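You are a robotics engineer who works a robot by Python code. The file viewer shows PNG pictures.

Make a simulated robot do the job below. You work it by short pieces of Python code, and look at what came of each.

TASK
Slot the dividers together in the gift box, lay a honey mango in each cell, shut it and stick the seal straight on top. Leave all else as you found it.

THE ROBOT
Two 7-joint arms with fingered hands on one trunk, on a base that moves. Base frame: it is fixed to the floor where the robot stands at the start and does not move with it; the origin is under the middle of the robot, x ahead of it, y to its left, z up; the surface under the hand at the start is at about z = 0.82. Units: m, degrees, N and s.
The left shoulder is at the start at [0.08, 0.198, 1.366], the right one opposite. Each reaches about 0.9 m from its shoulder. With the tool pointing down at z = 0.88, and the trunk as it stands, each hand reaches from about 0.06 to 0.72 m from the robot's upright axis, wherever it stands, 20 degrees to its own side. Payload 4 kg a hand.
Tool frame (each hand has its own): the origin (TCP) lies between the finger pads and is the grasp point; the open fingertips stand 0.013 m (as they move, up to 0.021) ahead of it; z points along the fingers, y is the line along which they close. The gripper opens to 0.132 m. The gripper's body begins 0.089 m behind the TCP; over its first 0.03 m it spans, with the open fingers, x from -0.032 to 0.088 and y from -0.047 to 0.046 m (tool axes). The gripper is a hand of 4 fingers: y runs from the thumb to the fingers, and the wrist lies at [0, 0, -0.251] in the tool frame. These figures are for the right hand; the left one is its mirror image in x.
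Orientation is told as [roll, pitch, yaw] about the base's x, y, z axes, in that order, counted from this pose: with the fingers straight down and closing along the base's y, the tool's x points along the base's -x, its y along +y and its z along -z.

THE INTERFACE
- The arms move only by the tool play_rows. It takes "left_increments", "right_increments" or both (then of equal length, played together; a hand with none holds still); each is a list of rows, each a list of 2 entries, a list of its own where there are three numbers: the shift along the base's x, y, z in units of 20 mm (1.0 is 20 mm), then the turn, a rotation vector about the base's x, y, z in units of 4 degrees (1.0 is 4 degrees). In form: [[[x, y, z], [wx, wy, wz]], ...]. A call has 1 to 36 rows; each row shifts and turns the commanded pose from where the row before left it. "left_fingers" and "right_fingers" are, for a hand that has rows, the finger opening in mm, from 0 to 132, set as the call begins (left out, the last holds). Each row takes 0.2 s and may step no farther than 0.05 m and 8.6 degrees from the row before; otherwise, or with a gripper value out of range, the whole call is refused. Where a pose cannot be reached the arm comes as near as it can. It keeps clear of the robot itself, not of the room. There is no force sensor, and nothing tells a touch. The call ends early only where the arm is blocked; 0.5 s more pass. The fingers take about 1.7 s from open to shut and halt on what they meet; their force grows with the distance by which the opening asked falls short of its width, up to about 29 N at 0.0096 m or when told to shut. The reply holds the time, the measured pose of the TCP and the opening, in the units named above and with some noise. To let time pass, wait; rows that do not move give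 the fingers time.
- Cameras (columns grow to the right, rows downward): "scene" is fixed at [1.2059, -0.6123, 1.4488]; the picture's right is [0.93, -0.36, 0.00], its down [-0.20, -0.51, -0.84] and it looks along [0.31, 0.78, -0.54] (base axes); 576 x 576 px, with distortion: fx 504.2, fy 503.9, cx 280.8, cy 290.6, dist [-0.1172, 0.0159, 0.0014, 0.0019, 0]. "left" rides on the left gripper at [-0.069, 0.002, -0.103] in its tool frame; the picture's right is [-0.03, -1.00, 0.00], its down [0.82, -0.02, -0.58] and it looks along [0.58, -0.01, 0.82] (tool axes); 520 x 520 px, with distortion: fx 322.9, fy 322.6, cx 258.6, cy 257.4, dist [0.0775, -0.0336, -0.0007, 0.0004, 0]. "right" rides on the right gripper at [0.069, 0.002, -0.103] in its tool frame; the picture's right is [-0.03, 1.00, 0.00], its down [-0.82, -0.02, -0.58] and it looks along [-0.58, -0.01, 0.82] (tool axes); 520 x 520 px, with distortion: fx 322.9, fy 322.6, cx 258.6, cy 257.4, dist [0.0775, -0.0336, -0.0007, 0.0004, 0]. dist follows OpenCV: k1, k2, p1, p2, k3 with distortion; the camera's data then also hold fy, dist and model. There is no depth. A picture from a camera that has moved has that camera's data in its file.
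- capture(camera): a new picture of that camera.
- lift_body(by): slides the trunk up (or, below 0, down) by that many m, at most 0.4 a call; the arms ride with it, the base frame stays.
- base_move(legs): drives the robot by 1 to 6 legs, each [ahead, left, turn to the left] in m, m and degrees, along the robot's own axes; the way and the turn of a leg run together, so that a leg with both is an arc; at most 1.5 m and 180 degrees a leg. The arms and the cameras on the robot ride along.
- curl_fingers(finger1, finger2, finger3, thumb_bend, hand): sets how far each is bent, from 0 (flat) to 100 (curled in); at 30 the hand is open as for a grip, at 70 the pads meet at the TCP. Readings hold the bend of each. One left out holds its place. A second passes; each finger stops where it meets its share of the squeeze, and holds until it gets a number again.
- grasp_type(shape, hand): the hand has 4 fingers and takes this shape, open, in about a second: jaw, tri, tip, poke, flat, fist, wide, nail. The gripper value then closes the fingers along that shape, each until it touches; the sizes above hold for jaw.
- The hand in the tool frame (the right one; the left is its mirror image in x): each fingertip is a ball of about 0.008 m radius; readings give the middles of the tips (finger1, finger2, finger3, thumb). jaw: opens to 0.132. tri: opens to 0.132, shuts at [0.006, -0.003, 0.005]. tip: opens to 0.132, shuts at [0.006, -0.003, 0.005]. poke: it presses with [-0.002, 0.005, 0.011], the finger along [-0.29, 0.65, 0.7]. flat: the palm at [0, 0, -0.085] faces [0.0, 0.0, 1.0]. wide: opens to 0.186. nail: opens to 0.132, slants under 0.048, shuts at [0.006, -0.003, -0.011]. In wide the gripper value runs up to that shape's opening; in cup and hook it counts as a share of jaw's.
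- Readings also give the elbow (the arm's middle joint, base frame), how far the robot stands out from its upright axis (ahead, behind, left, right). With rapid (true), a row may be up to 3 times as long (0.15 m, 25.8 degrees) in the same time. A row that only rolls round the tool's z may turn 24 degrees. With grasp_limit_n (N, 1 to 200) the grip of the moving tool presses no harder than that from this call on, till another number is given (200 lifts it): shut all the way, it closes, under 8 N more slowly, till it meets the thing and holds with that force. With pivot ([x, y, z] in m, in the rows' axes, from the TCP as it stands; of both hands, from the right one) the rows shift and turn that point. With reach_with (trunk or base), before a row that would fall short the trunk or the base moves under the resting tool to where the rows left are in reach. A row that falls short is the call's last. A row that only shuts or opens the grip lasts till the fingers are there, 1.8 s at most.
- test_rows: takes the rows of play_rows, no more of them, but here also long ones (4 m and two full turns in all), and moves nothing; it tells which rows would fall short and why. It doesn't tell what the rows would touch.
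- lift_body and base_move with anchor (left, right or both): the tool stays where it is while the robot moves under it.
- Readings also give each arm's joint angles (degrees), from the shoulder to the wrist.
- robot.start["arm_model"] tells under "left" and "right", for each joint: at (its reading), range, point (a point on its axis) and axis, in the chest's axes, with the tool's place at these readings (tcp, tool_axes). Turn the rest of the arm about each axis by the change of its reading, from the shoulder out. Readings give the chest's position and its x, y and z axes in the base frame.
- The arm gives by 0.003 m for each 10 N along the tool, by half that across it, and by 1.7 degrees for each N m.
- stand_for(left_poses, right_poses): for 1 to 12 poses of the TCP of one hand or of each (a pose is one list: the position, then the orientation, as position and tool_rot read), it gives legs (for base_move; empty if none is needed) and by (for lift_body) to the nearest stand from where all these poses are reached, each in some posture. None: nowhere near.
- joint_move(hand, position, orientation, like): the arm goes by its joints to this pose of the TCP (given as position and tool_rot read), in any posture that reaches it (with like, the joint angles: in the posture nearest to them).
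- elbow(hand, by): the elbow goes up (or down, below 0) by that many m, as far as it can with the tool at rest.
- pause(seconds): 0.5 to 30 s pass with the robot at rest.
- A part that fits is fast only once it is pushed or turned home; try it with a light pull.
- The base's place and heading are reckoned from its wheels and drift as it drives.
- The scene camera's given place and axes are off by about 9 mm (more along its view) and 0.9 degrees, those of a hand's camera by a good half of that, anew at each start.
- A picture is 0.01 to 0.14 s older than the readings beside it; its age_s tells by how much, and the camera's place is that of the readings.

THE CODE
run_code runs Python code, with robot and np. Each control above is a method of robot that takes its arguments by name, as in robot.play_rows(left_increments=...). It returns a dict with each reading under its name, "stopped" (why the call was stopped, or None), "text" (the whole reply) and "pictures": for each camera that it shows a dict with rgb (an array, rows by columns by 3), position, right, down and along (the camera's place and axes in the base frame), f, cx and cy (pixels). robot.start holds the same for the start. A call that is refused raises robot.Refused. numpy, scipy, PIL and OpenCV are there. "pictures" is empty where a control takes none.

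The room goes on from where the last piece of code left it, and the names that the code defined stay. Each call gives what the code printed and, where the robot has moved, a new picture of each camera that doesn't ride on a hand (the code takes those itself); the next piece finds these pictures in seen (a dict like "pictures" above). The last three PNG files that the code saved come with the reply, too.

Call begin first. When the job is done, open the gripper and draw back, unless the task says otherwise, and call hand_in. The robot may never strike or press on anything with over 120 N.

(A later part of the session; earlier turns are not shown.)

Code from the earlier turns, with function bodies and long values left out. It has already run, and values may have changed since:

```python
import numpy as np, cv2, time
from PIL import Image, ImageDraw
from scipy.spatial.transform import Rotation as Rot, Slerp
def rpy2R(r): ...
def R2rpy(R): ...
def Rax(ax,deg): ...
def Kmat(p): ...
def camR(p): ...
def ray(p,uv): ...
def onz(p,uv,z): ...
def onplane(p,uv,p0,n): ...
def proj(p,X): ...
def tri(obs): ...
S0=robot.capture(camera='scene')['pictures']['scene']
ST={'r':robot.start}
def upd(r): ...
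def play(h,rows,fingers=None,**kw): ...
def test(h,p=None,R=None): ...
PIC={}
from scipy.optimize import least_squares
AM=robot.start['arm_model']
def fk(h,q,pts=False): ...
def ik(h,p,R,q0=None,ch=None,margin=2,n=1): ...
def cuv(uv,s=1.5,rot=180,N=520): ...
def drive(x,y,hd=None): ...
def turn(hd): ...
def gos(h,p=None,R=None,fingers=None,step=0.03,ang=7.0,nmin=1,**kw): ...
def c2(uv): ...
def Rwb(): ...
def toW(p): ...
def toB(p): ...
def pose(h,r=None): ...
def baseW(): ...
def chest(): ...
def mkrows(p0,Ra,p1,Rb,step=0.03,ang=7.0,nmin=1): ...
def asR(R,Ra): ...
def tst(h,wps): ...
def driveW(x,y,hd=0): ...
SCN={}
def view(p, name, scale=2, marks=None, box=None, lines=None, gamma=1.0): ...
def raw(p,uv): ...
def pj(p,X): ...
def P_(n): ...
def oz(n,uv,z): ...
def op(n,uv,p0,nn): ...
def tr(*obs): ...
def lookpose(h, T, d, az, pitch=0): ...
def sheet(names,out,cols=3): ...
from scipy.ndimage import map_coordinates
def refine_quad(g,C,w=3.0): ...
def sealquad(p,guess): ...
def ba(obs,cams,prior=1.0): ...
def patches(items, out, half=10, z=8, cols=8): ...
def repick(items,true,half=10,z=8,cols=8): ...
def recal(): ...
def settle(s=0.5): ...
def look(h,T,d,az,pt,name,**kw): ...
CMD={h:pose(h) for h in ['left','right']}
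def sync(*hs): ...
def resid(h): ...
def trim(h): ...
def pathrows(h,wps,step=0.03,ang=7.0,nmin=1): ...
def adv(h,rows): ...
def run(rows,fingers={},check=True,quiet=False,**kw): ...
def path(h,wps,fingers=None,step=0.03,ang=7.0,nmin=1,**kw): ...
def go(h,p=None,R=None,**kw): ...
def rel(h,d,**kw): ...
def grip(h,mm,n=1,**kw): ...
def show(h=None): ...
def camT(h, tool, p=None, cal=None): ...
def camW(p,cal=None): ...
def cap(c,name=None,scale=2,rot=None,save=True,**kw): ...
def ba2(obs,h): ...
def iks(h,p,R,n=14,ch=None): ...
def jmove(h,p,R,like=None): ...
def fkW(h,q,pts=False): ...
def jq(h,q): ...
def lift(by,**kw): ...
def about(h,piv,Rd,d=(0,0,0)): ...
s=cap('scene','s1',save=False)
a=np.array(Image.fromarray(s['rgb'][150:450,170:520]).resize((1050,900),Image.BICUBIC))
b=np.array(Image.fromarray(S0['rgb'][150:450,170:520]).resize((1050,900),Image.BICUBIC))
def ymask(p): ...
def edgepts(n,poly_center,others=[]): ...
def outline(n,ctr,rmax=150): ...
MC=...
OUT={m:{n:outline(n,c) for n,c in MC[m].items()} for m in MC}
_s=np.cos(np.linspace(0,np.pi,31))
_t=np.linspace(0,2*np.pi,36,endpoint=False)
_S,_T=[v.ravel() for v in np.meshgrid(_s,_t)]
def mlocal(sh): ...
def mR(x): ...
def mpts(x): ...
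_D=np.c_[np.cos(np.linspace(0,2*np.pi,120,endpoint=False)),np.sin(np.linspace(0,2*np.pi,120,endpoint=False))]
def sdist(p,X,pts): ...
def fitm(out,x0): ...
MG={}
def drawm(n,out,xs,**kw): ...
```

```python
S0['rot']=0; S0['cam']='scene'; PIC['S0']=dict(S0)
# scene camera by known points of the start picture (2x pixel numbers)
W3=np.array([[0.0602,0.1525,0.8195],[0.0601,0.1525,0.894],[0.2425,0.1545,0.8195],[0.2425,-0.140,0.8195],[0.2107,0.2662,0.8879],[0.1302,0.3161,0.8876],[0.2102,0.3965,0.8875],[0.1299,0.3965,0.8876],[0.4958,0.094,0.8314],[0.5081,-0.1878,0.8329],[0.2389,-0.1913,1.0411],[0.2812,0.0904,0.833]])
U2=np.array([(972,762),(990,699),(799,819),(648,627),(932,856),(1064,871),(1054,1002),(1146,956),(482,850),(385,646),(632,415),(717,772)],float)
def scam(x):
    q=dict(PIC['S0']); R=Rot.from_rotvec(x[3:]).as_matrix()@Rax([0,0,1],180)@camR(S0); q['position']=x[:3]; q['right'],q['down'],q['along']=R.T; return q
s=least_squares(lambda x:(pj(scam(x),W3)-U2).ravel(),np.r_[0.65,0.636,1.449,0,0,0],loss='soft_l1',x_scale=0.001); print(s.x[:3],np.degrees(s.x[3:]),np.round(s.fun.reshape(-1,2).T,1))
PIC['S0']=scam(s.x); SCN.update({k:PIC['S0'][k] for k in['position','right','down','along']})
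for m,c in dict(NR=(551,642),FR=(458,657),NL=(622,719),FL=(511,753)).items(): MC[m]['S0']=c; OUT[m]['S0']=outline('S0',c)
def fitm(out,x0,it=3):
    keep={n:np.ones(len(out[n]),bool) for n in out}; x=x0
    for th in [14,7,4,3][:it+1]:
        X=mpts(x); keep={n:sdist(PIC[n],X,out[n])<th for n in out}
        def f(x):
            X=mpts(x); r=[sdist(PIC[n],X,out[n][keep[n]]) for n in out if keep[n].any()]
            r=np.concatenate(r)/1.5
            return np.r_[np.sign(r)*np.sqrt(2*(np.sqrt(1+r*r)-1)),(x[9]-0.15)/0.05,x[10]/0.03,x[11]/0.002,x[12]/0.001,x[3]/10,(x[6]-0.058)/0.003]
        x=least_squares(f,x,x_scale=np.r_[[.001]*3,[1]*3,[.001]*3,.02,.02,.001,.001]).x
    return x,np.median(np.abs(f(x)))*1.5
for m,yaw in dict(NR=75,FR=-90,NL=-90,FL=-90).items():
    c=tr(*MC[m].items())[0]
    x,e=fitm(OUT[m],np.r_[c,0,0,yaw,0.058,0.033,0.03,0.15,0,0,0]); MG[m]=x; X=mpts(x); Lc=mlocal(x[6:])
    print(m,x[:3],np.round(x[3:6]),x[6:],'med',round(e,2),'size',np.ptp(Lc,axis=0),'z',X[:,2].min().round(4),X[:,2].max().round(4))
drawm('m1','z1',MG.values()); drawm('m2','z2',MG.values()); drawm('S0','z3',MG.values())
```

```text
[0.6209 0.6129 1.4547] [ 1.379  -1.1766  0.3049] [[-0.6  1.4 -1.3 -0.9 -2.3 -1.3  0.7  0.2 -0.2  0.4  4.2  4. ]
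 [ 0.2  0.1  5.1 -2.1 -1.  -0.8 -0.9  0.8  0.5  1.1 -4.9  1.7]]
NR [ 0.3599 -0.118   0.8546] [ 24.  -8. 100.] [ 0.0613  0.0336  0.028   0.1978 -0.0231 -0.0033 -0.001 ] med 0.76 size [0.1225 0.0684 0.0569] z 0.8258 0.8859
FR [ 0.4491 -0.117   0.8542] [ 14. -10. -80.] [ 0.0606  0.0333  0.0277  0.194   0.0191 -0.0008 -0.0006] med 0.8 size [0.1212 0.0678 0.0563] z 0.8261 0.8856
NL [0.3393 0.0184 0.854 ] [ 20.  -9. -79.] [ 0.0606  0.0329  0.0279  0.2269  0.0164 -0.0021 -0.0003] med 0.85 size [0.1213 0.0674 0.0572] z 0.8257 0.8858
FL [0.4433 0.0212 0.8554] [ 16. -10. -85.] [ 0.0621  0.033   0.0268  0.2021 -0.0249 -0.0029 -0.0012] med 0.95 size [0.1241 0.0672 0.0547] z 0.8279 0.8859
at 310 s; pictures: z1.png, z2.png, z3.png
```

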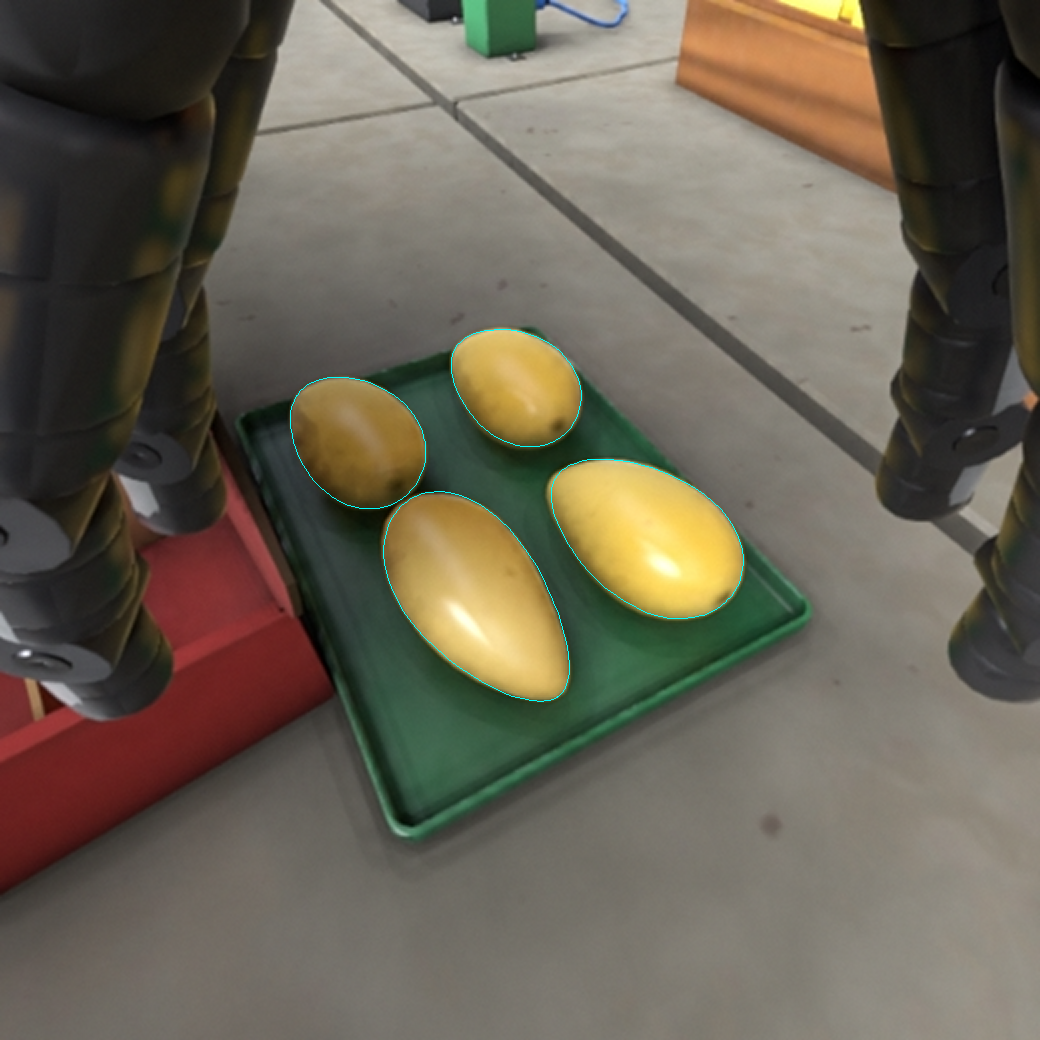

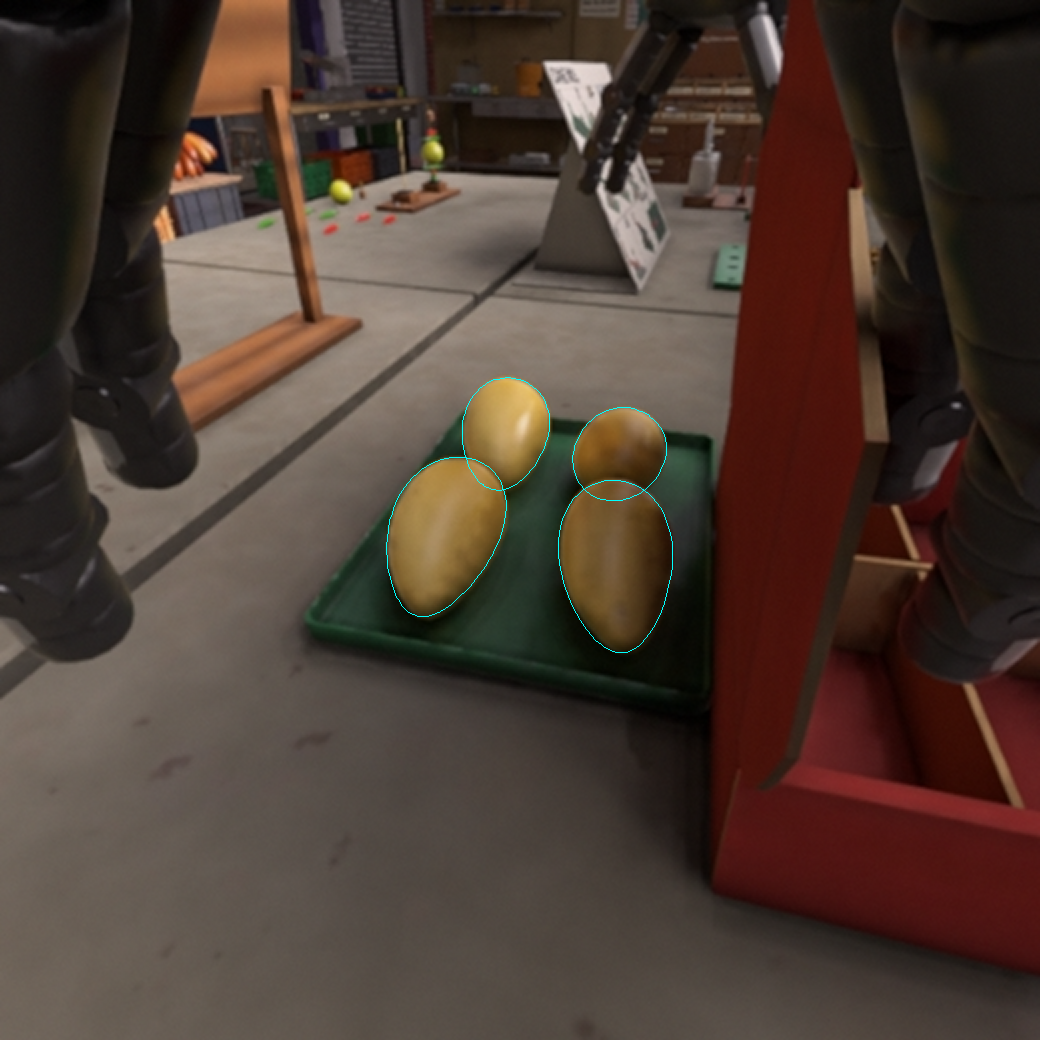

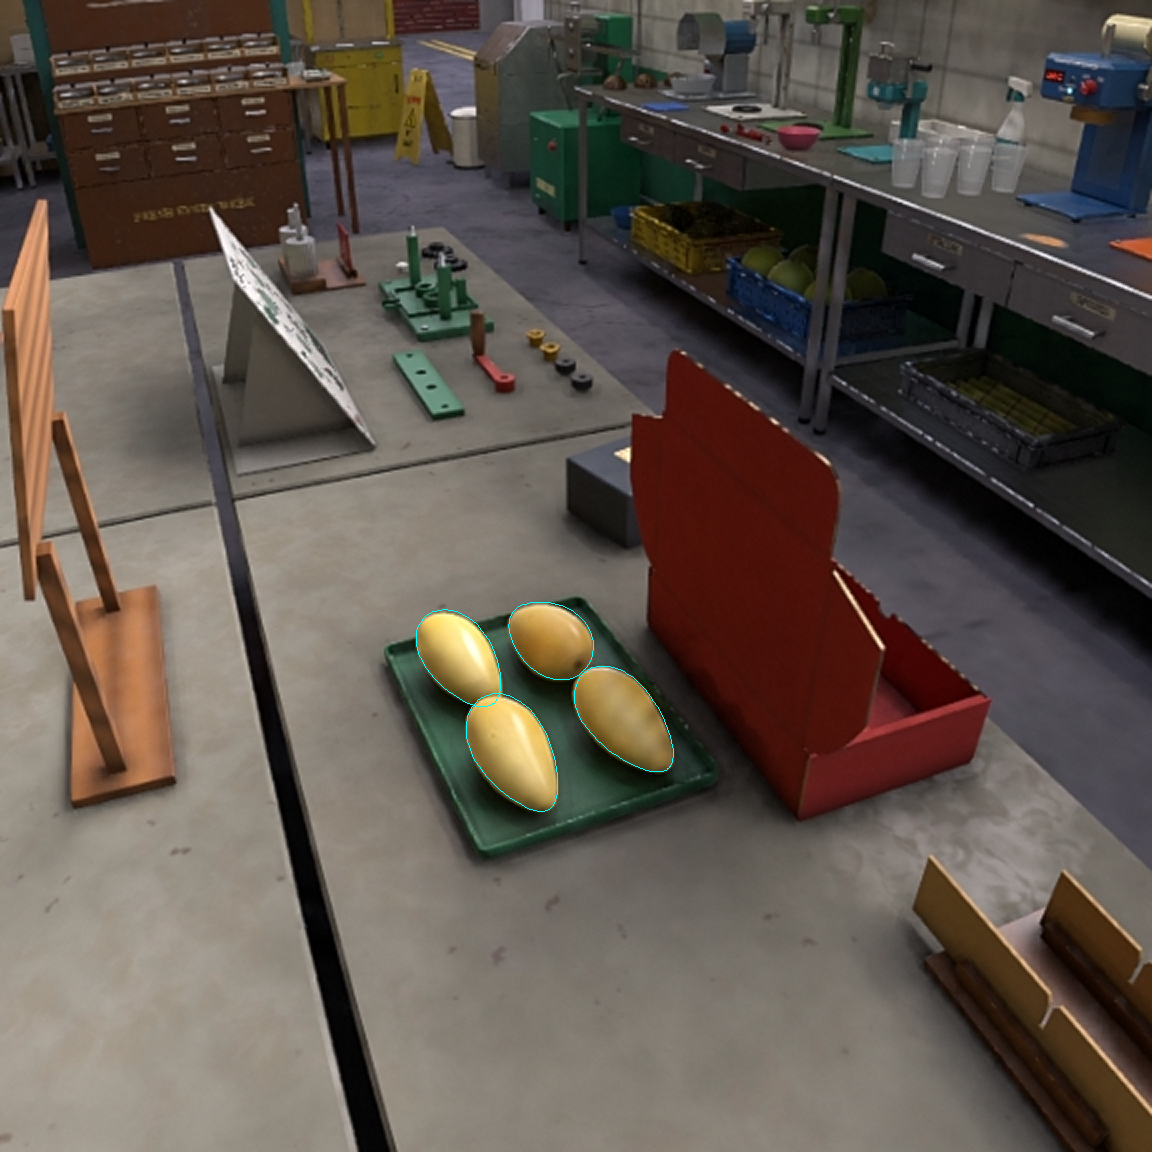

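```python
go('right',[0.09,-0.335,1.02],None); go('right',[0.09,-0.2,1.0],[0,0,90])
go('left',[0.09,0.34,1.02],None); go('left',[0.09,0.2,1.04],Rax([1,0,0],-50)@rpy2R([0,0,90])); go('left',[0.09,-0.04,1.07],None)
settle(); show()
FG={}
for b in [30,22,15,8,0,38,45]:
    upd(robot.curl_fingers(finger1=b,finger2=b,finger3=b,thumb_bend=b,hand='right')); settle()
    cap('left',f'fb{b}',save=False); FG[b]=np.array(ST['r']['right_fingertips']); print(b,ST['r']['right_bend'],ST['r']['right_gripper_width'],FG[b].tolist())
upd(robot.curl_fingers(finger1=30,finger2=30,finger3=30,thumb_bend=30,hand='right'))
sheet([f'fb{b}' for b in [0,8,15,22,30,38]],'sheet')
```

```text
left [ 0.0896 -0.0377  1.0701] [ 0.1 49.7 90.4] w 0.1317 bend [30.0, 30.0, 30.0, 30.0] res [-0.4  2.3  0.1  0.3  0.1  0.3] q [-21.8, -23.6, 80.5, 50.5, 77.4, -103.1, -120.4]
right [ 0.0909 -0.2011  0.9998] [ 0.2  0.  89.9] w 0.1319 bend [30.0, 30.0, 30.0, 30.0] res [ 0.9 -1.1 -0.2  0.   0.2 -0.1] q [16.1, -27.4, 85.2, 51.6, 54.9, -141.3, -141.0]
baseW [-0.3591  0.1018  0.2   ] trunk [-0.802, 0.038] t 320.8
30 [30.0, 30.0, 30.0, 30.0] 0.1334 [[0.0186, 0.074, 0.0044], [-0.0181, 0.0741, 0.0063], [-0.0183, -0.0744, 0.0054], [0.0181, -0.0751, 0.0063]]
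22 [22.0, 23.0, 23.0, 20.0] 0.15 [[0.0182, 0.0834, 0.0024], [-0.0183, 0.0821, 0.0019], [-0.0178, -0.0819, 0.0013], [0.0187, -0.0829, 0.0019]]
15 [15.0, 15.0, 15.0, 9.0] 0.1638 [[0.0181, 0.0885, -0.0031], [-0.0181, 0.0886, -0.0021], [-0.0177, -0.0905, -0.0012], [0.0181, -0.0899, -0.0033]]
8 [8.0, 8.0, 8.0, 9.0] 0.1758 [[0.0179, 0.0964, -0.0069], [-0.0185, 0.0962, -0.007], [-0.0178, -0.0964, -0.0065], [0.0177, -0.0956, -0.0078]]
0 [0.0, 0.0, 0.0, 1.0] 0.1865 [[0.0182, 0.1026, -0.0129], [-0.0183, 0.1033, -0.0131], [-0.018, -0.1039, -0.0134], [0.018, -0.0992, -0.0106]]
38 [12.0, 36.0, 36.0, 22.0] 0.1537 [[0.0174, 0.0905, -0.0026], [-0.0185, 0.0648, 0.0048], [-0.0178, -0.065, 0.0063], [0.0178, -0.0777, 0.003]]
45 [31.0, 45.0, 45.0, 43.0] 0.1053 [[0.018, 0.0721, 0.005], [-0.0178, 0.0493, 0.0056], [-0.0184, -0.0494, 0.005], [0.0177, -0.0481, 0.0054]]
at 333 s; pictures: scene, sheet.png
```

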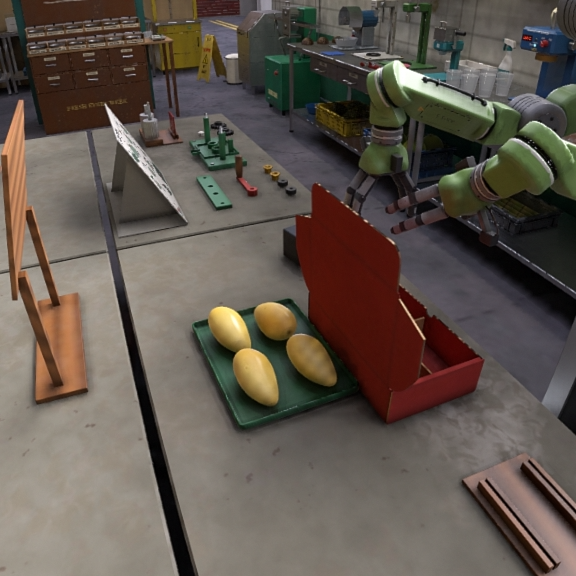

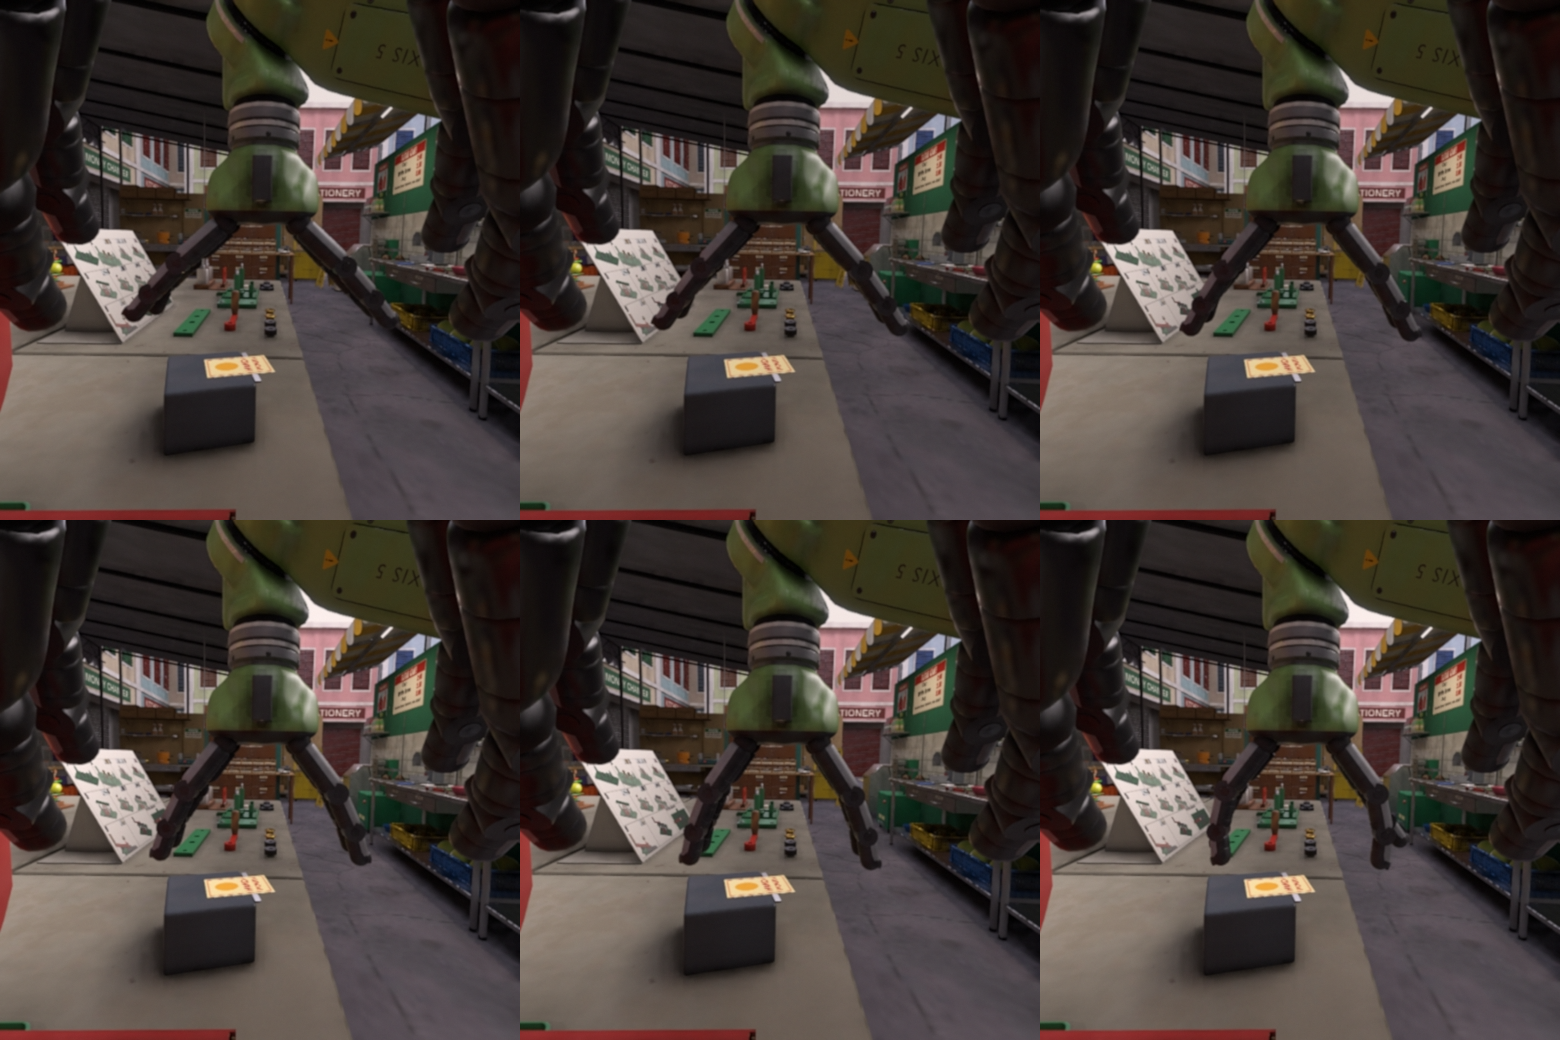

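```python
upd(robot.grasp_type(shape='jaw',hand='right'))
for w in [108,64,0]:
    grip('right',w,n=6); settle(); cap('left',f'fw{w}',save=False); print(w,ST['r']['right_bend'],ST['r']['right_gripper_width'],ST['r']['right_fingertips'])
tp,R=CMD['right']
for w in [108,64,0]:
    L=[[tp+R@[-0.018,y,0.02],tp+R@[-0.018,y,-0.1]] for y in [-0.07,-0.06,-0.05,-0.04,0.04,0.05,0.06,0.07]]+[[tp+R@[-0.018,-0.09,z],tp+R@[-0.018,0.09,z]] for z in [0.005,-0.015,-0.035,-0.055,-0.075]]
    view(PIC[f'fw{w}'],f'z{w}',box=(290,380,770,740),lines=L,gamma=0.55)
```

```text
108 [37.0, 37.0, 38.0, 38.0] 0.1074 [[0.0181, 0.062, 0.0058], [-0.0181, 0.0623, 0.0048], [-0.0176, -0.0613, 0.0062], [0.0186, -0.0622, 0.0048]]
64 [51.0, 51.0, 50.0, 51.0] 0.0643 [[0.0176, 0.0397, 0.0046], [-0.0173, 0.0399, 0.005], [-0.0187, -0.0396, 0.0053], [0.0188, -0.04, 0.0065]]
0 [70.0, 71.0, 71.0, 70.0] 0.0 [[0.0174, 0.0071, 0.0055], [-0.0186, 0.005, 0.0051], [-0.0182, -0.0034, 0.0051], [0.0181, -0.0018, 0.0035]]
at 344 s; pictures: scene, z108.png, z64.png, z0.png
```

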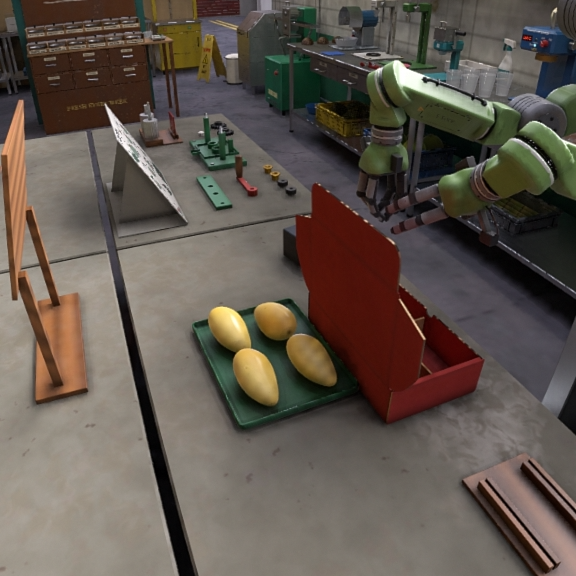

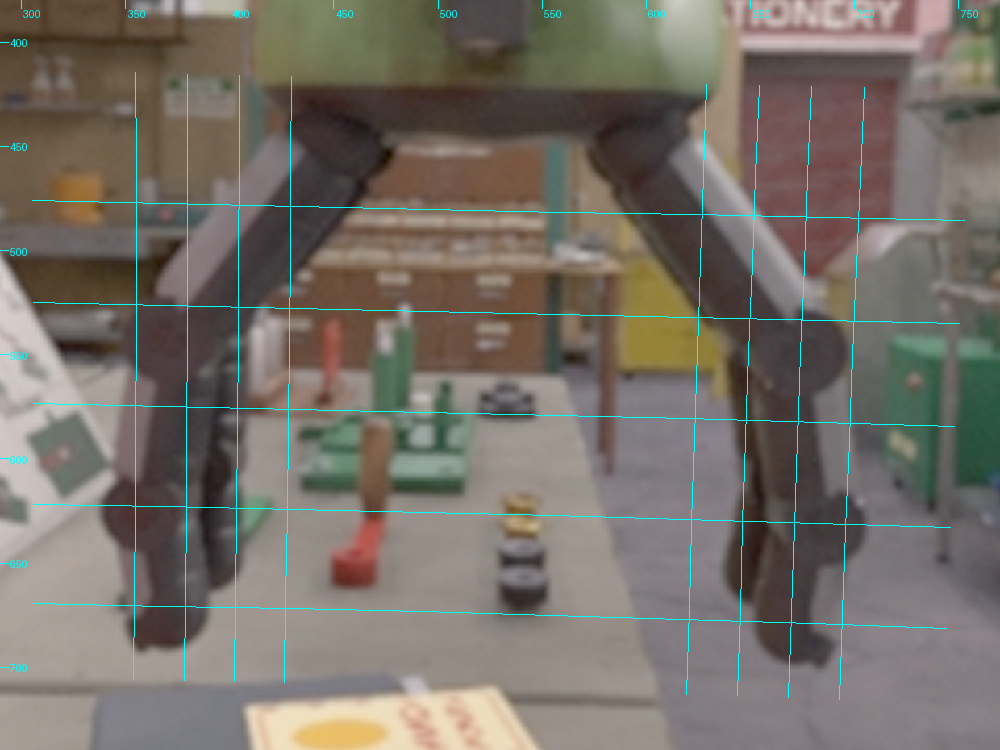

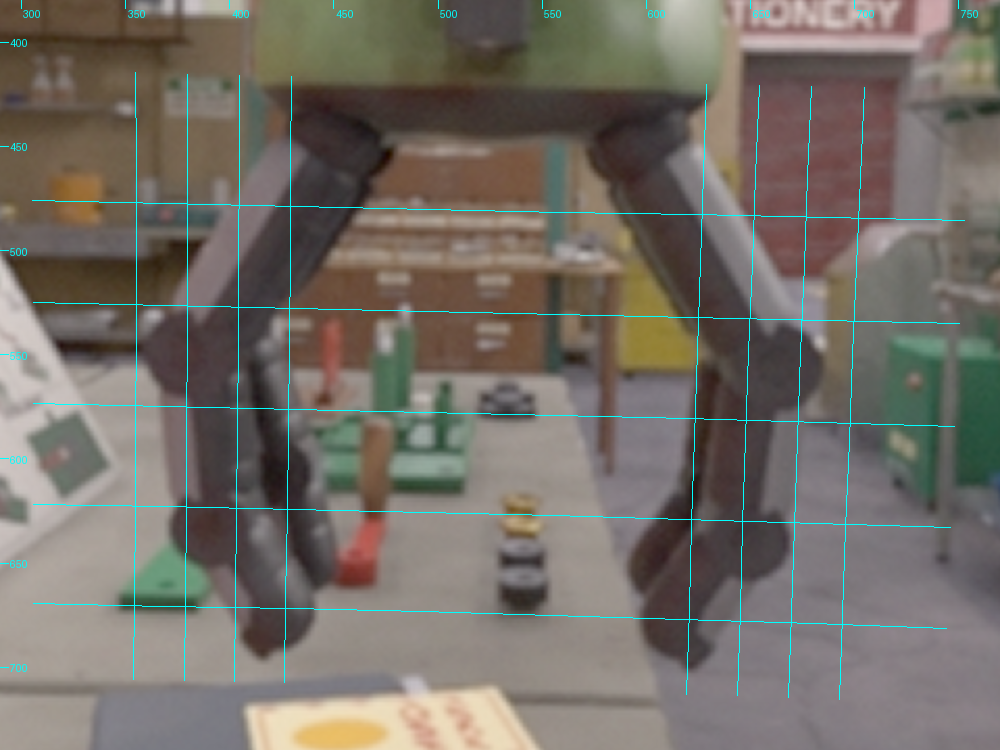

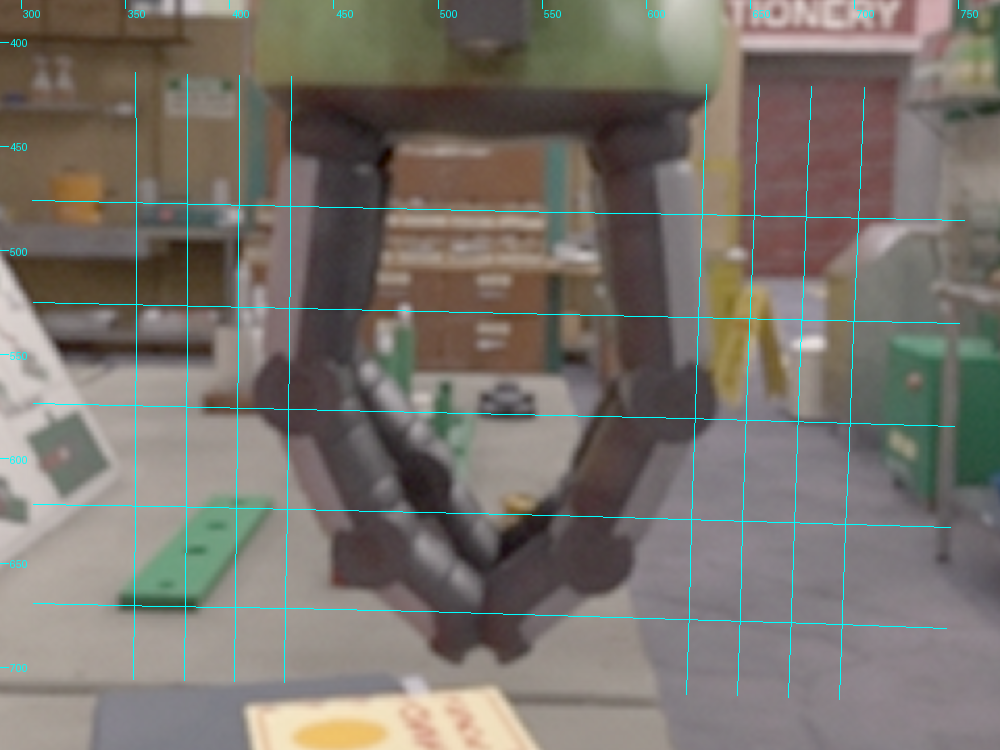

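```python
src6 = r'''
BOX={'c':np.array([0.188,0.0175]),'a':2.1,'lid':90.,'front':0.,'L':0.,'R':0.}
HZ=0.8955; HX=0.0895   # hinge in the box frame
def boxT(): return np.r_[BOX['c'],0.],Rax([0,0,1],BOX['a'])
def b2w(p): o,R=boxT(); return np.array(p,float)@R.T+o
def w2b(p): o,R=boxT(); return (np.array(p,float)-o)@R
def lidT(ang=None):
    # lid frame: u from hinge to free edge, y as the box, n outward (up when shut)
    a=np.radians(BOX['lid'] if ang is None else ang); o,R=boxT()
    u=np.array([-np.cos(a),0,np.sin(a)]); n=np.array([np.sin(a),0,np.cos(a)])
    return b2w([HX,0,HZ]),R@u,R[:,1],R@n
LU=0.175; LW=0.137; FD=0.068; ED=0.06
def obb(name,c,ax,h): return (name,np.array(c,float),np.array(ax,float),np.array(h,float))
EXTRA=[]; MON={}
def env():
    o,R=boxT(); E=[obb('table',[0.65,0,0.7995],np.eye(3),[0.65,2,0.02])]
    for n,c,h in [('wallF',[-0.09,0],[0.0015,0.148]),('wallB',[0.09,0],[0.0015,0.148]),('wallL',[0,0.144],[0.0915,0.004]),('wallR',[0,-0.144],[0.0915,0.004])]:
        E.append(obb(n,b2w(c+[0.857]),R.T,h+[0.037]))
    cx,cy=BOX.get('cross',(0.0005,0.0005))
    E+=[obb('divL',b2w([cx,cy,0.8525]),R.T,[0.0015,0.131,0.03]),obb('divS',b2w([cx,cy,0.8525]),R.T,[0.0805,0.0015,0.03])]
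    H,u,y,n=lidT()
    E.append(obb('lid',H+u*LU/2,[u,y,n],[LU/2,LW+0.003,0.0015]))
    f=np.radians(BOX['front']); d=u*np.cos(f)-n*np.sin(f)
    E.append(obb('front',H+u*LU+d*FD/2,[d,y,np.cross(d,y)],[FD/2,0.135,0.0015]))
    for k,s in [('L',1),('R',-1)]:
        f=np.radians(BOX[k]); d=s*y*np.cos(f)-n*np.sin(f)
        E.append(obb('ear'+k,H+u*0.092+s*y*LW+d*ED/2,[u,d,np.cross(u,d)],[0.078,ED/2,0.0015]))
    E.append(obb('disp',[0.1575,-0.3585,0.858],Rax([0,0,1],15).T,[0.062,0.06,0.039]))
    E.append(obb('rack',[0.17,0.396,0.832],np.eye(3),[0.061,0.091,0.013]))
    E.append(obb('tray',[0.395,-0.05,0.826],Rax([0,0,1],2.5).T,[0.11,0.146,0.007]))
    return E+EXTRA
def handsph(h,w):
    W_=[0,64,108,132]; I=lambda v: np.interp(w,W_,v); S=[]; N=[]
    J=np.array([[w/2000+0.008,0.005],[I([.023,.053,.066,.072]),I([-.005,-.012,-.014,-.015])],[I([.037,.056,.060,.059]),I([-.038,-.045,-.048,-.048])],[0.029,-0.088]])
    ch=np.vstack([np.linspace(J[i],J[i+1],k,endpoint=False) for i,k in enumerate([4,6,6])])
    for sx in (1,-1):
        for sy in (1,-1):
            for i,(y,z) in enumerate(ch): S.append([0.018*sx,y*sy,z,0.008 if i<2 else 0.009]); N.append('finger')
    for x in (-0.015,0.015):
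        for y in (-0.027,0,0.027): S.append([x,y,-0.105,0.022]); N.append('body')
    for z in (-0.135,-0.16,-0.185): S.append([0,0,z,0.036]); N.append('body')
    for x in (0.05,0.065,0.076):
        for z in (-0.1,-0.118): S.append([x,0,z,0.014]); N.append('cam')
    for z in (-0.11,-0.13): S.append([-0.048,0,z,0.013]); N.append('bump')
    S.append([0,0,-0.225,0.052]); N.append('wrist')
    S=np.array(S)
    if h=='left': S[:,0]*=-1
    return S,N
def spheres(h,p,R,w,q=None,ch=None,held=None):
    S,N=handsph(h,w); X=S[:,:3]@R.T+p; r=list(S[:,3]); N=list(N); X=list(X)
    if held is not None:
        for s in held: X.append(p+R@s[:3]); r.append(s[3]); N.append('load')
    if q is not None:
        c,C=ch or chest(); P=fk(h,q,True)[2]@C.T+c; wr=p+R@[0,0,-0.251]
        a6=np.array(AM[h]['axis'][5]); 
        for t in np.linspace(0.1,1,10): X.append(wr+(P[4]-wr)*t); r.append(0.052); N.append('forearm')
        for a,b in [(4,3),(3,2)]:
            for t in np.linspace(0.2,1,5): X.append(P[a]+(P[b]-P[a])*t); r.append(0.062); N.append('arm')
    return np.array(X),np.array(r),N
def dists(X,r,N,skip=()):
    out={}
    for name,c,ax,hh in env():
        if name in skip: continue
        q=np.abs((X-c)@ax.T)-hh; d=np.linalg.norm(np.maximum(q,0),axis=1)+np.minimum(q.max(1),0)-r
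        i=d.argmin(); out[name]=(d[i],N[i])
    for m,P in MON.items():
        if m in skip: continue
        d=np.linalg.norm(X[:,None]-P[None,::3],axis=2).min(1)-r; i=d.argmin(); out[m]=(d[i],N[i])
    return out
def clear(h,wps,w=None,held=None,skip=(),arm=True,start=None,ch=None,lim=0.02,q0=None,pr=True,ds=0.02):
    p0,Ra=start or CMD[h]; q=np.array(ST['r'][h+'_joint angles'] if q0 is None else q0,float)
    if w is None: w=ST['r'][h+'_gripper_width']*1000
    worst={}; bad=0
    for k,(p,R) in enumerate(wps):
        p=p0 if p is None else np.array(p,float); R=asR(R,Ra); rv=Rot.from_matrix(R@Ra.T).as_rotvec()
        n=int(max(1,np.ceil(np.linalg.norm(p-p0)/ds),np.ceil(np.linalg.norm(rv)/0.12)))
        for t in np.arange(1,n+1)/n:
            pp=p0+(p-p0)*t; RR=Rot.from_rotvec(rv*t).as_matrix()@Ra
            if arm:
                e,ea,q=ik(h,pp,RR,q0=q,ch=ch,margin=0); bad=max(bad,e+ea/500)
            for name,(d,part) in dists(*spheres(h,pp,RR,w,q if arm else None,ch,held),skip).items():
                if name not in worst or d<worst[name][0]: worst[name]=(d,part,k)
        p0,Ra=p,R
    near={k:(round(v[0]*1000),v[1],v[2]) for k,v in worst.items() if v[0]<lim}
    if pr: print(h,'near',near,'' if bad<0.002 else f'IK miss {bad:.3f}')
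    return min(v[0] for v in worst.values()),near,q,bad
def safe(h,wps,fingers=None,held=None,skip=(),mind=0.008,**kw):
    w0=ST['r'][h+'_gripper_width']*1000
    ws=[w0] if fingers is None or held is not None or abs(fingers-w0)<5 else [w0,fingers]
    for w in ws:
        d=clear(h,wps,w,held,skip)[0]
        if d<mind: raise RuntimeError('too near, not moved')
    return path(h,wps,fingers,**kw)
def RD(h,yaw=0,roll=0,pitch=0):
    # camera toward the robot at yaw 0; roll>0: wrist leans to +Y; pitch>0: wrist leans to the robot
    return Rax([0,0,1],yaw)@Rax([1,0,0],-roll)@Rax([0,1,0],-pitch)@rpy2R([0,0,0 if h=='right' else 180])
def boxlines():
    L=[b2w([[-.0915,-.148,z],[.0915,-.148,z],[.0915,.148,z],[-.0915,.148,z],[-.0915,-.148,z]]) for z in (0.8195,0.894)]
    for name,c,ax,hh in env():
        if name in('lid','front','earL','earR'): L.append([c+ax[0]*hh[0]*a+ax[1]*hh[1]*b for a,b in [(-1,-1),(1,-1),(1,1),(-1,1),(-1,-1)]])
    cx,cy=BOX.get('cross',(0.0005,0.0005))
    return L+[b2w([[cx,cy-.131,.8825],[cx,cy+.131,.8825]]),b2w([[cx-.0805,cy,.8825],[cx+.0805,cy,.8825]])]
'''
open('/workdir/h6.py','w').write(src6); exec(src6)
MON.update({m:mpts(x) for m,x in MG.items()})
print('disp',[oz('c1',uv,0.896)[:2] for uv in [(531,692),(749,630),(873,858),(598,958)]])
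print('button',tr(('cl3',(912,880)),('g3',(0,0)))[0] if 0 else '')
view(PIC['cr3'],'z1',box=(0,500,400,1040),gamma=0.7)
view(PIC['m4'],'z2',lines=boxlines()); view(PIC['s1'],'z3',lines=boxlines(),box=(500,300,1100,900))
for z in [0.15,0.2,0.25]: print(z,oz('cr3',(275,760),z),oz('cr3',(130,890),z),oz('cr3',(0,940),z),oz('cr3',(176,736),z))
```

```text
disp [array([ 0.1976, -0.2825]), array([ 0.2287, -0.3945]), array([ 0.1262, -0.4211]), array([ 0.0932, -0.3055])]
button 
0.15 [-0.134  -0.0779  0.15  ] [-0.3372 -0.1353  0.15  ] [-0.4804 -0.107   0.15  ] [-0.2425  0.0303  0.15  ]
0.2 [-0.125  -0.0997  0.2   ] [-0.3176 -0.1541  0.2   ] [-0.4533 -0.1273  0.2   ] [-0.2279  0.0028  0.2   ]
0.25 [-0.1161 -0.1216  0.25  ] [-0.2979 -0.1729  0.25  ] [-0.4261 -0.1476  0.25  ] [-0.2132 -0.0248  0.25  ]
at 344 s; pictures: z1.png, z2.png, z3.png
```

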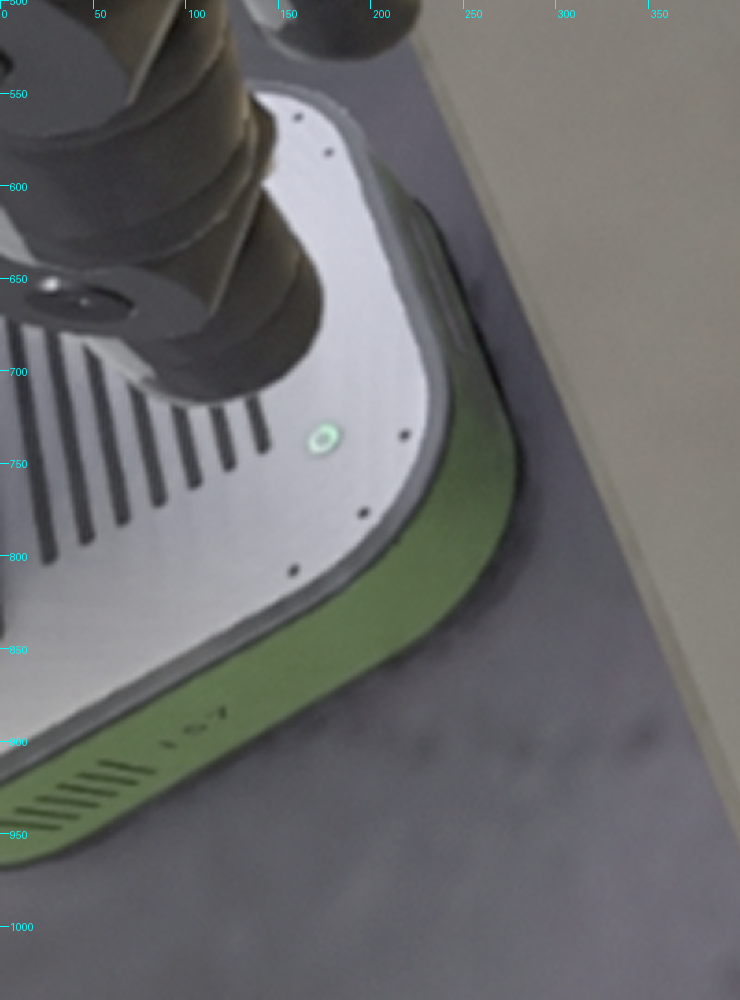

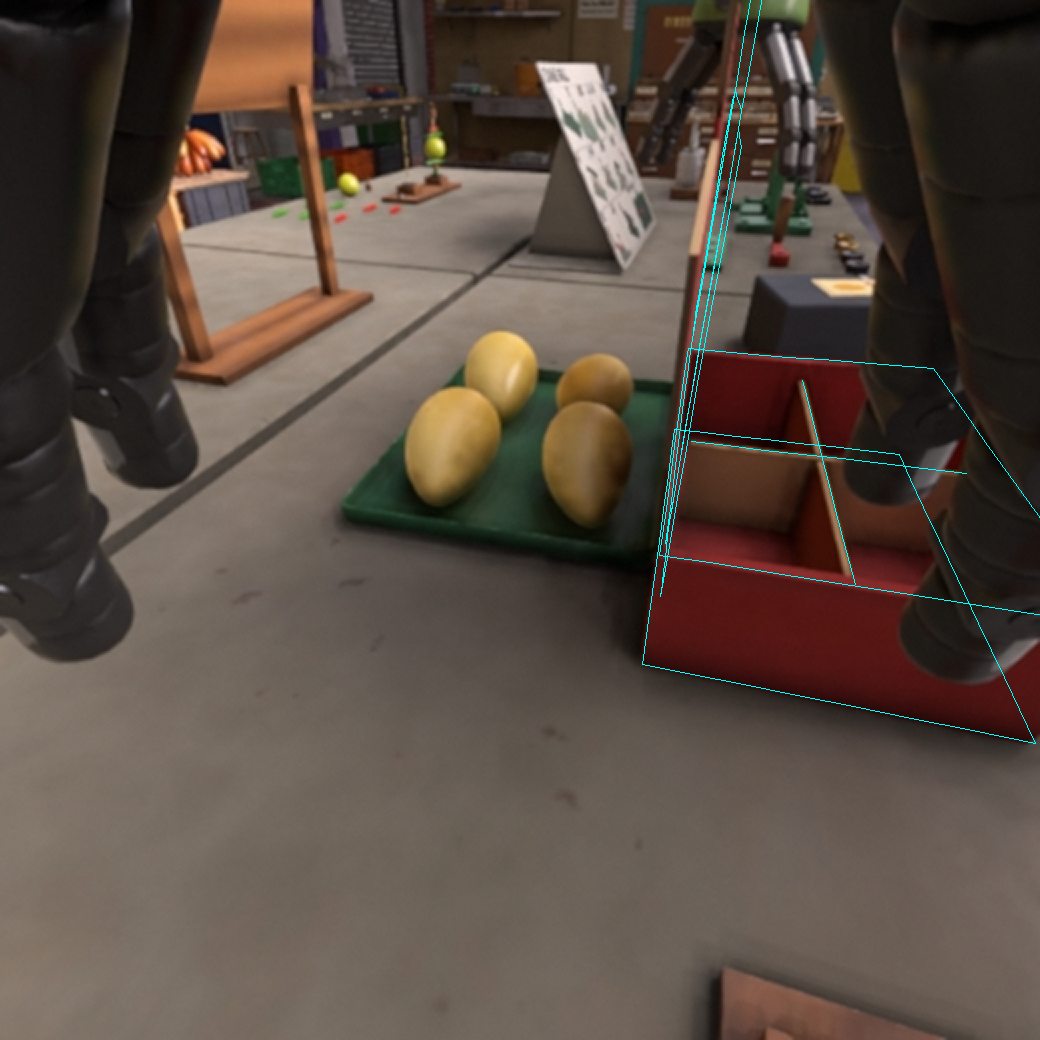

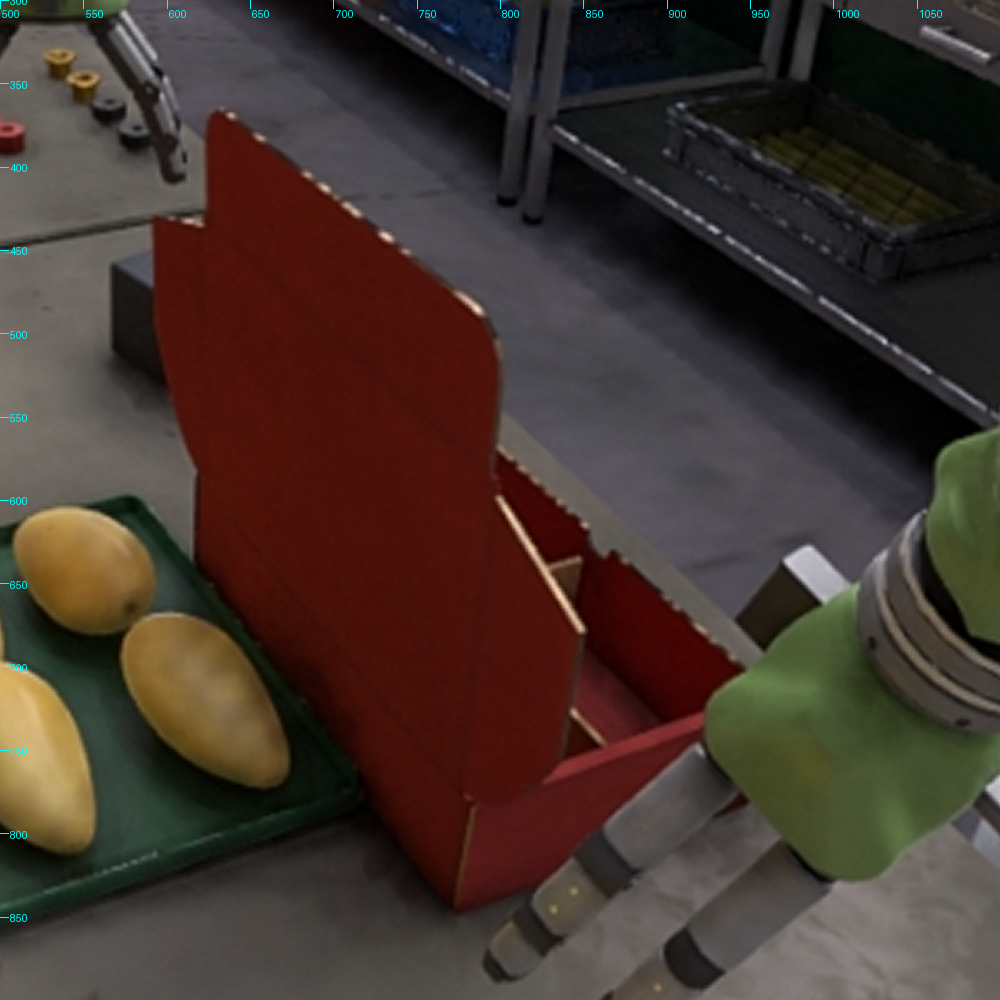

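```python
def pickpose(h,m,pitch,delta=0.003):
    x=MG[m]; e=mR(x)[:,0]; y=e*np.sign(e[1])
    yaw=np.degrees(np.arctan2(-y[0],y[1])); roll=-np.degrees(np.arcsin(y[2]))
    R=RD(h,yaw,roll,pitch); c=x[:3]+0.002*e+mR(x)[:,1]*x[11]*0.8
    return c-R[:,2]*(0.005+delta),R
def chW(x,y,z,a=0): C=Rax([0,0,1],a); return np.array([x,y,z])+C@[0.003,0,0],C
print(chest())
B0=dict(BOX)
for h,ms,by in [('left',['NL','FL'],-0.11),('right',['NR','FR'],0.07)]:
    BOX.update(c=np.array([0.128,by]),a=0,lid=92)
    for m in ms:
        for pitch in [0,10]:
            for cz in [1.28,1.36]:
                p,R=pickpose(h,m,pitch); q0=[0,30,30,30,45,-110,-45]
                print(m,pitch,cz,p,end=' ')
                d,near,q,bad=clear(h,[(p,R)],w=118,start=(p+[0,0,0.09],R),ch=chW(-0.28,0,cz),q0=q0,skip=[m],lim=0.04,ds=0.03)
BOX.update(B0); BOX['lid']=92
```

```text
(array([-0.3586,  0.102 ,  1.393 ]), array([[ 1.    , -0.0021,  0.0018],
       [ 0.0021,  1.    , -0.0007],
       [-0.0017,  0.0006,  1.    ]]))
NL 0 1.28 [0.3378 0.0173 0.8616] left near {'table': (19, 'finger', 0), 'lid': (5, 'forearm', 0), 'front': (4, 'forearm', 0), 'earL': (-26, 'forearm', 0), 'tray': (5, 'finger', 0), 'NR': (6, 'finger', 0)} 
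NL 0 1.36 [0.3378 0.0173 0.8616] left near {'table': (19, 'finger', 0), 'lid': (16, 'forearm', 0), 'front': (4, 'forearm', 0), 'earL': (-3, 'forearm', 0), 'tray': (5, 'finger', 0), 'NR': (6, 'finger', 0)} 
NL 10 1.28 [0.3365 0.017  0.8615] left near {'table': (16, 'finger', 0), 'lid': (-12, 'forearm', 0), 'front': (-13, 'forearm', 0), 'earL': (-29, 'forearm', 0), 'tray': (2, 'finger', 0), 'NR': (6, 'finger', 0)} 
NL 10 1.36 [0.3365 0.017  0.8615] left near {'table': (16, 'finger', 0), 'lid': (-5, 'forearm', 0), 'front': (-13, 'forearm', 0), 'earL': (-15, 'forearm', 0), 'tray': (2, 'finger', 0), 'NR': (6, 'finger', 0)} 
FL 0 1.28 [0.4411 0.0203 0.863 ] left near {'table': (19, 'finger', 0), 'front': (28, 'forearm', 0), 'earL': (23, 'forearm', 0), 'tray': (6, 'finger', 0), 'FR': (16, 'finger', 0)} IK miss 0.016
FL 0 1.36 [0.4411 0.0203 0.863 ] left near {'table': (19, 'finger', 0), 'front': (28, 'forearm', 0), 'earL': (40, 'forearm', 0), 'tray': (6, 'finger', 0), 'FR': (16, 'finger', 0)} IK miss 0.032
FL 10 1.28 [0.4397 0.0202 0.8628] left near {'table': (16, 'finger', 0), 'lid': (25, 'forearm', 0), 'front': (19, 'forearm', 0), 'earL': (-6, 'forearm', 0), 'tray': (3, 'finger', 0), 'FR': (13, 'finger', 0)} 
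FL 10 1.36 [0.4397 0.0202 0.8628] left near {'table': (16, 'finger', 0), 'front': (18, 'forearm', 0), 'earL': (32, 'forearm', 0), 'tray': (3, 'finger', 0), 'FR': (13, 'finger', 0)} IK miss 0.009
NR 0 1.28 [ 0.3621 -0.1166  0.8617] right near {'table': (20, 'finger', 0), 'earR': (-6, 'forearm', 0), 'tray': (6, 'finger', 0), 'FR': (33, 'finger', 0), 'NL': (6, 'finger', 0)} 
NR 0 1.36 [ 0.3621 -0.1166  0.8617] right near {'table': (20, 'finger', 0), 'earR': (17, 'forearm', 0), 'tray': (6, 'finger', 0), 'FR': (33, 'finger', 0), 'NL': (6, 'finger', 0)} 
NR 10 1.28 [ 0.3607 -0.1169  0.8616] right near {'table': (17, 'finger', 0), 'earR': (-9, 'forearm', 0), 'tray': (3, 'finger', 0), 'FR': (34, 'finger', 0), 'NL': (6, 'finger', 0)} 
NR 10 1.36 [ 0.3607 -0.1169  0.8616] right near {'table': (17, 'finger', 0), 'earR': (2, 'forearm', 0), 'tray': (3, 'finger', 0), 'FR': (34, 'finger', 0), 'NL': (6, 'finger', 0)} 
FR 0 1.28 [ 0.4485 -0.1176  0.8623] right near {'table': (18, 'finger', 0), 'lid': (29, 'forearm', 0), 'front': (-2, 'forearm', 0), 'earR': (21, 'forearm', 0), 'tray': (4, 'finger', 0), 'NR': (34, 'finger', 0), 'FL': (-2, 'finger', 0)} IK miss 0.016
FR 0 1.36 [ 0.4485 -0.1176  0.8623] right near {'table': (18, 'finger', 0), 'front': (2, 'forearm', 0), 'earR': (39, 'forearm', 0), 'tray': (4, 'finger', 0), 'NR': (34, 'finger', 0), 'FL': (-2, 'finger', 0)} IK miss 0.032
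FR 10 1.28 [ 0.4472 -0.1179  0.8622] right near {'table': (15, 'finger', 0), 'lid': (6, 'forearm', 0), 'front': (-3, 'forearm', 0), 'earR': (-9, 'forearm', 0), 'tray': (1, 'finger', 0), 'NR': (31, 'finger', 0), 'FL': (-2, 'finger', 0)} 
FR 10 1.36 [ 0.4472 -0.1179  0.8622] right near {'table': (15, 'finger', 0), 'lid': (38, 'forearm', 0), 'front': (0, 'forearm', 0), 'earR': (33, 'forearm', 0), 'tray': (1, 'finger', 0), 'NR': (31, 'finger', 0), 'FL': (-2, 'finger', 0)} IK miss 0.009
at 344 s; pictures: none, as the robot has not moved
```

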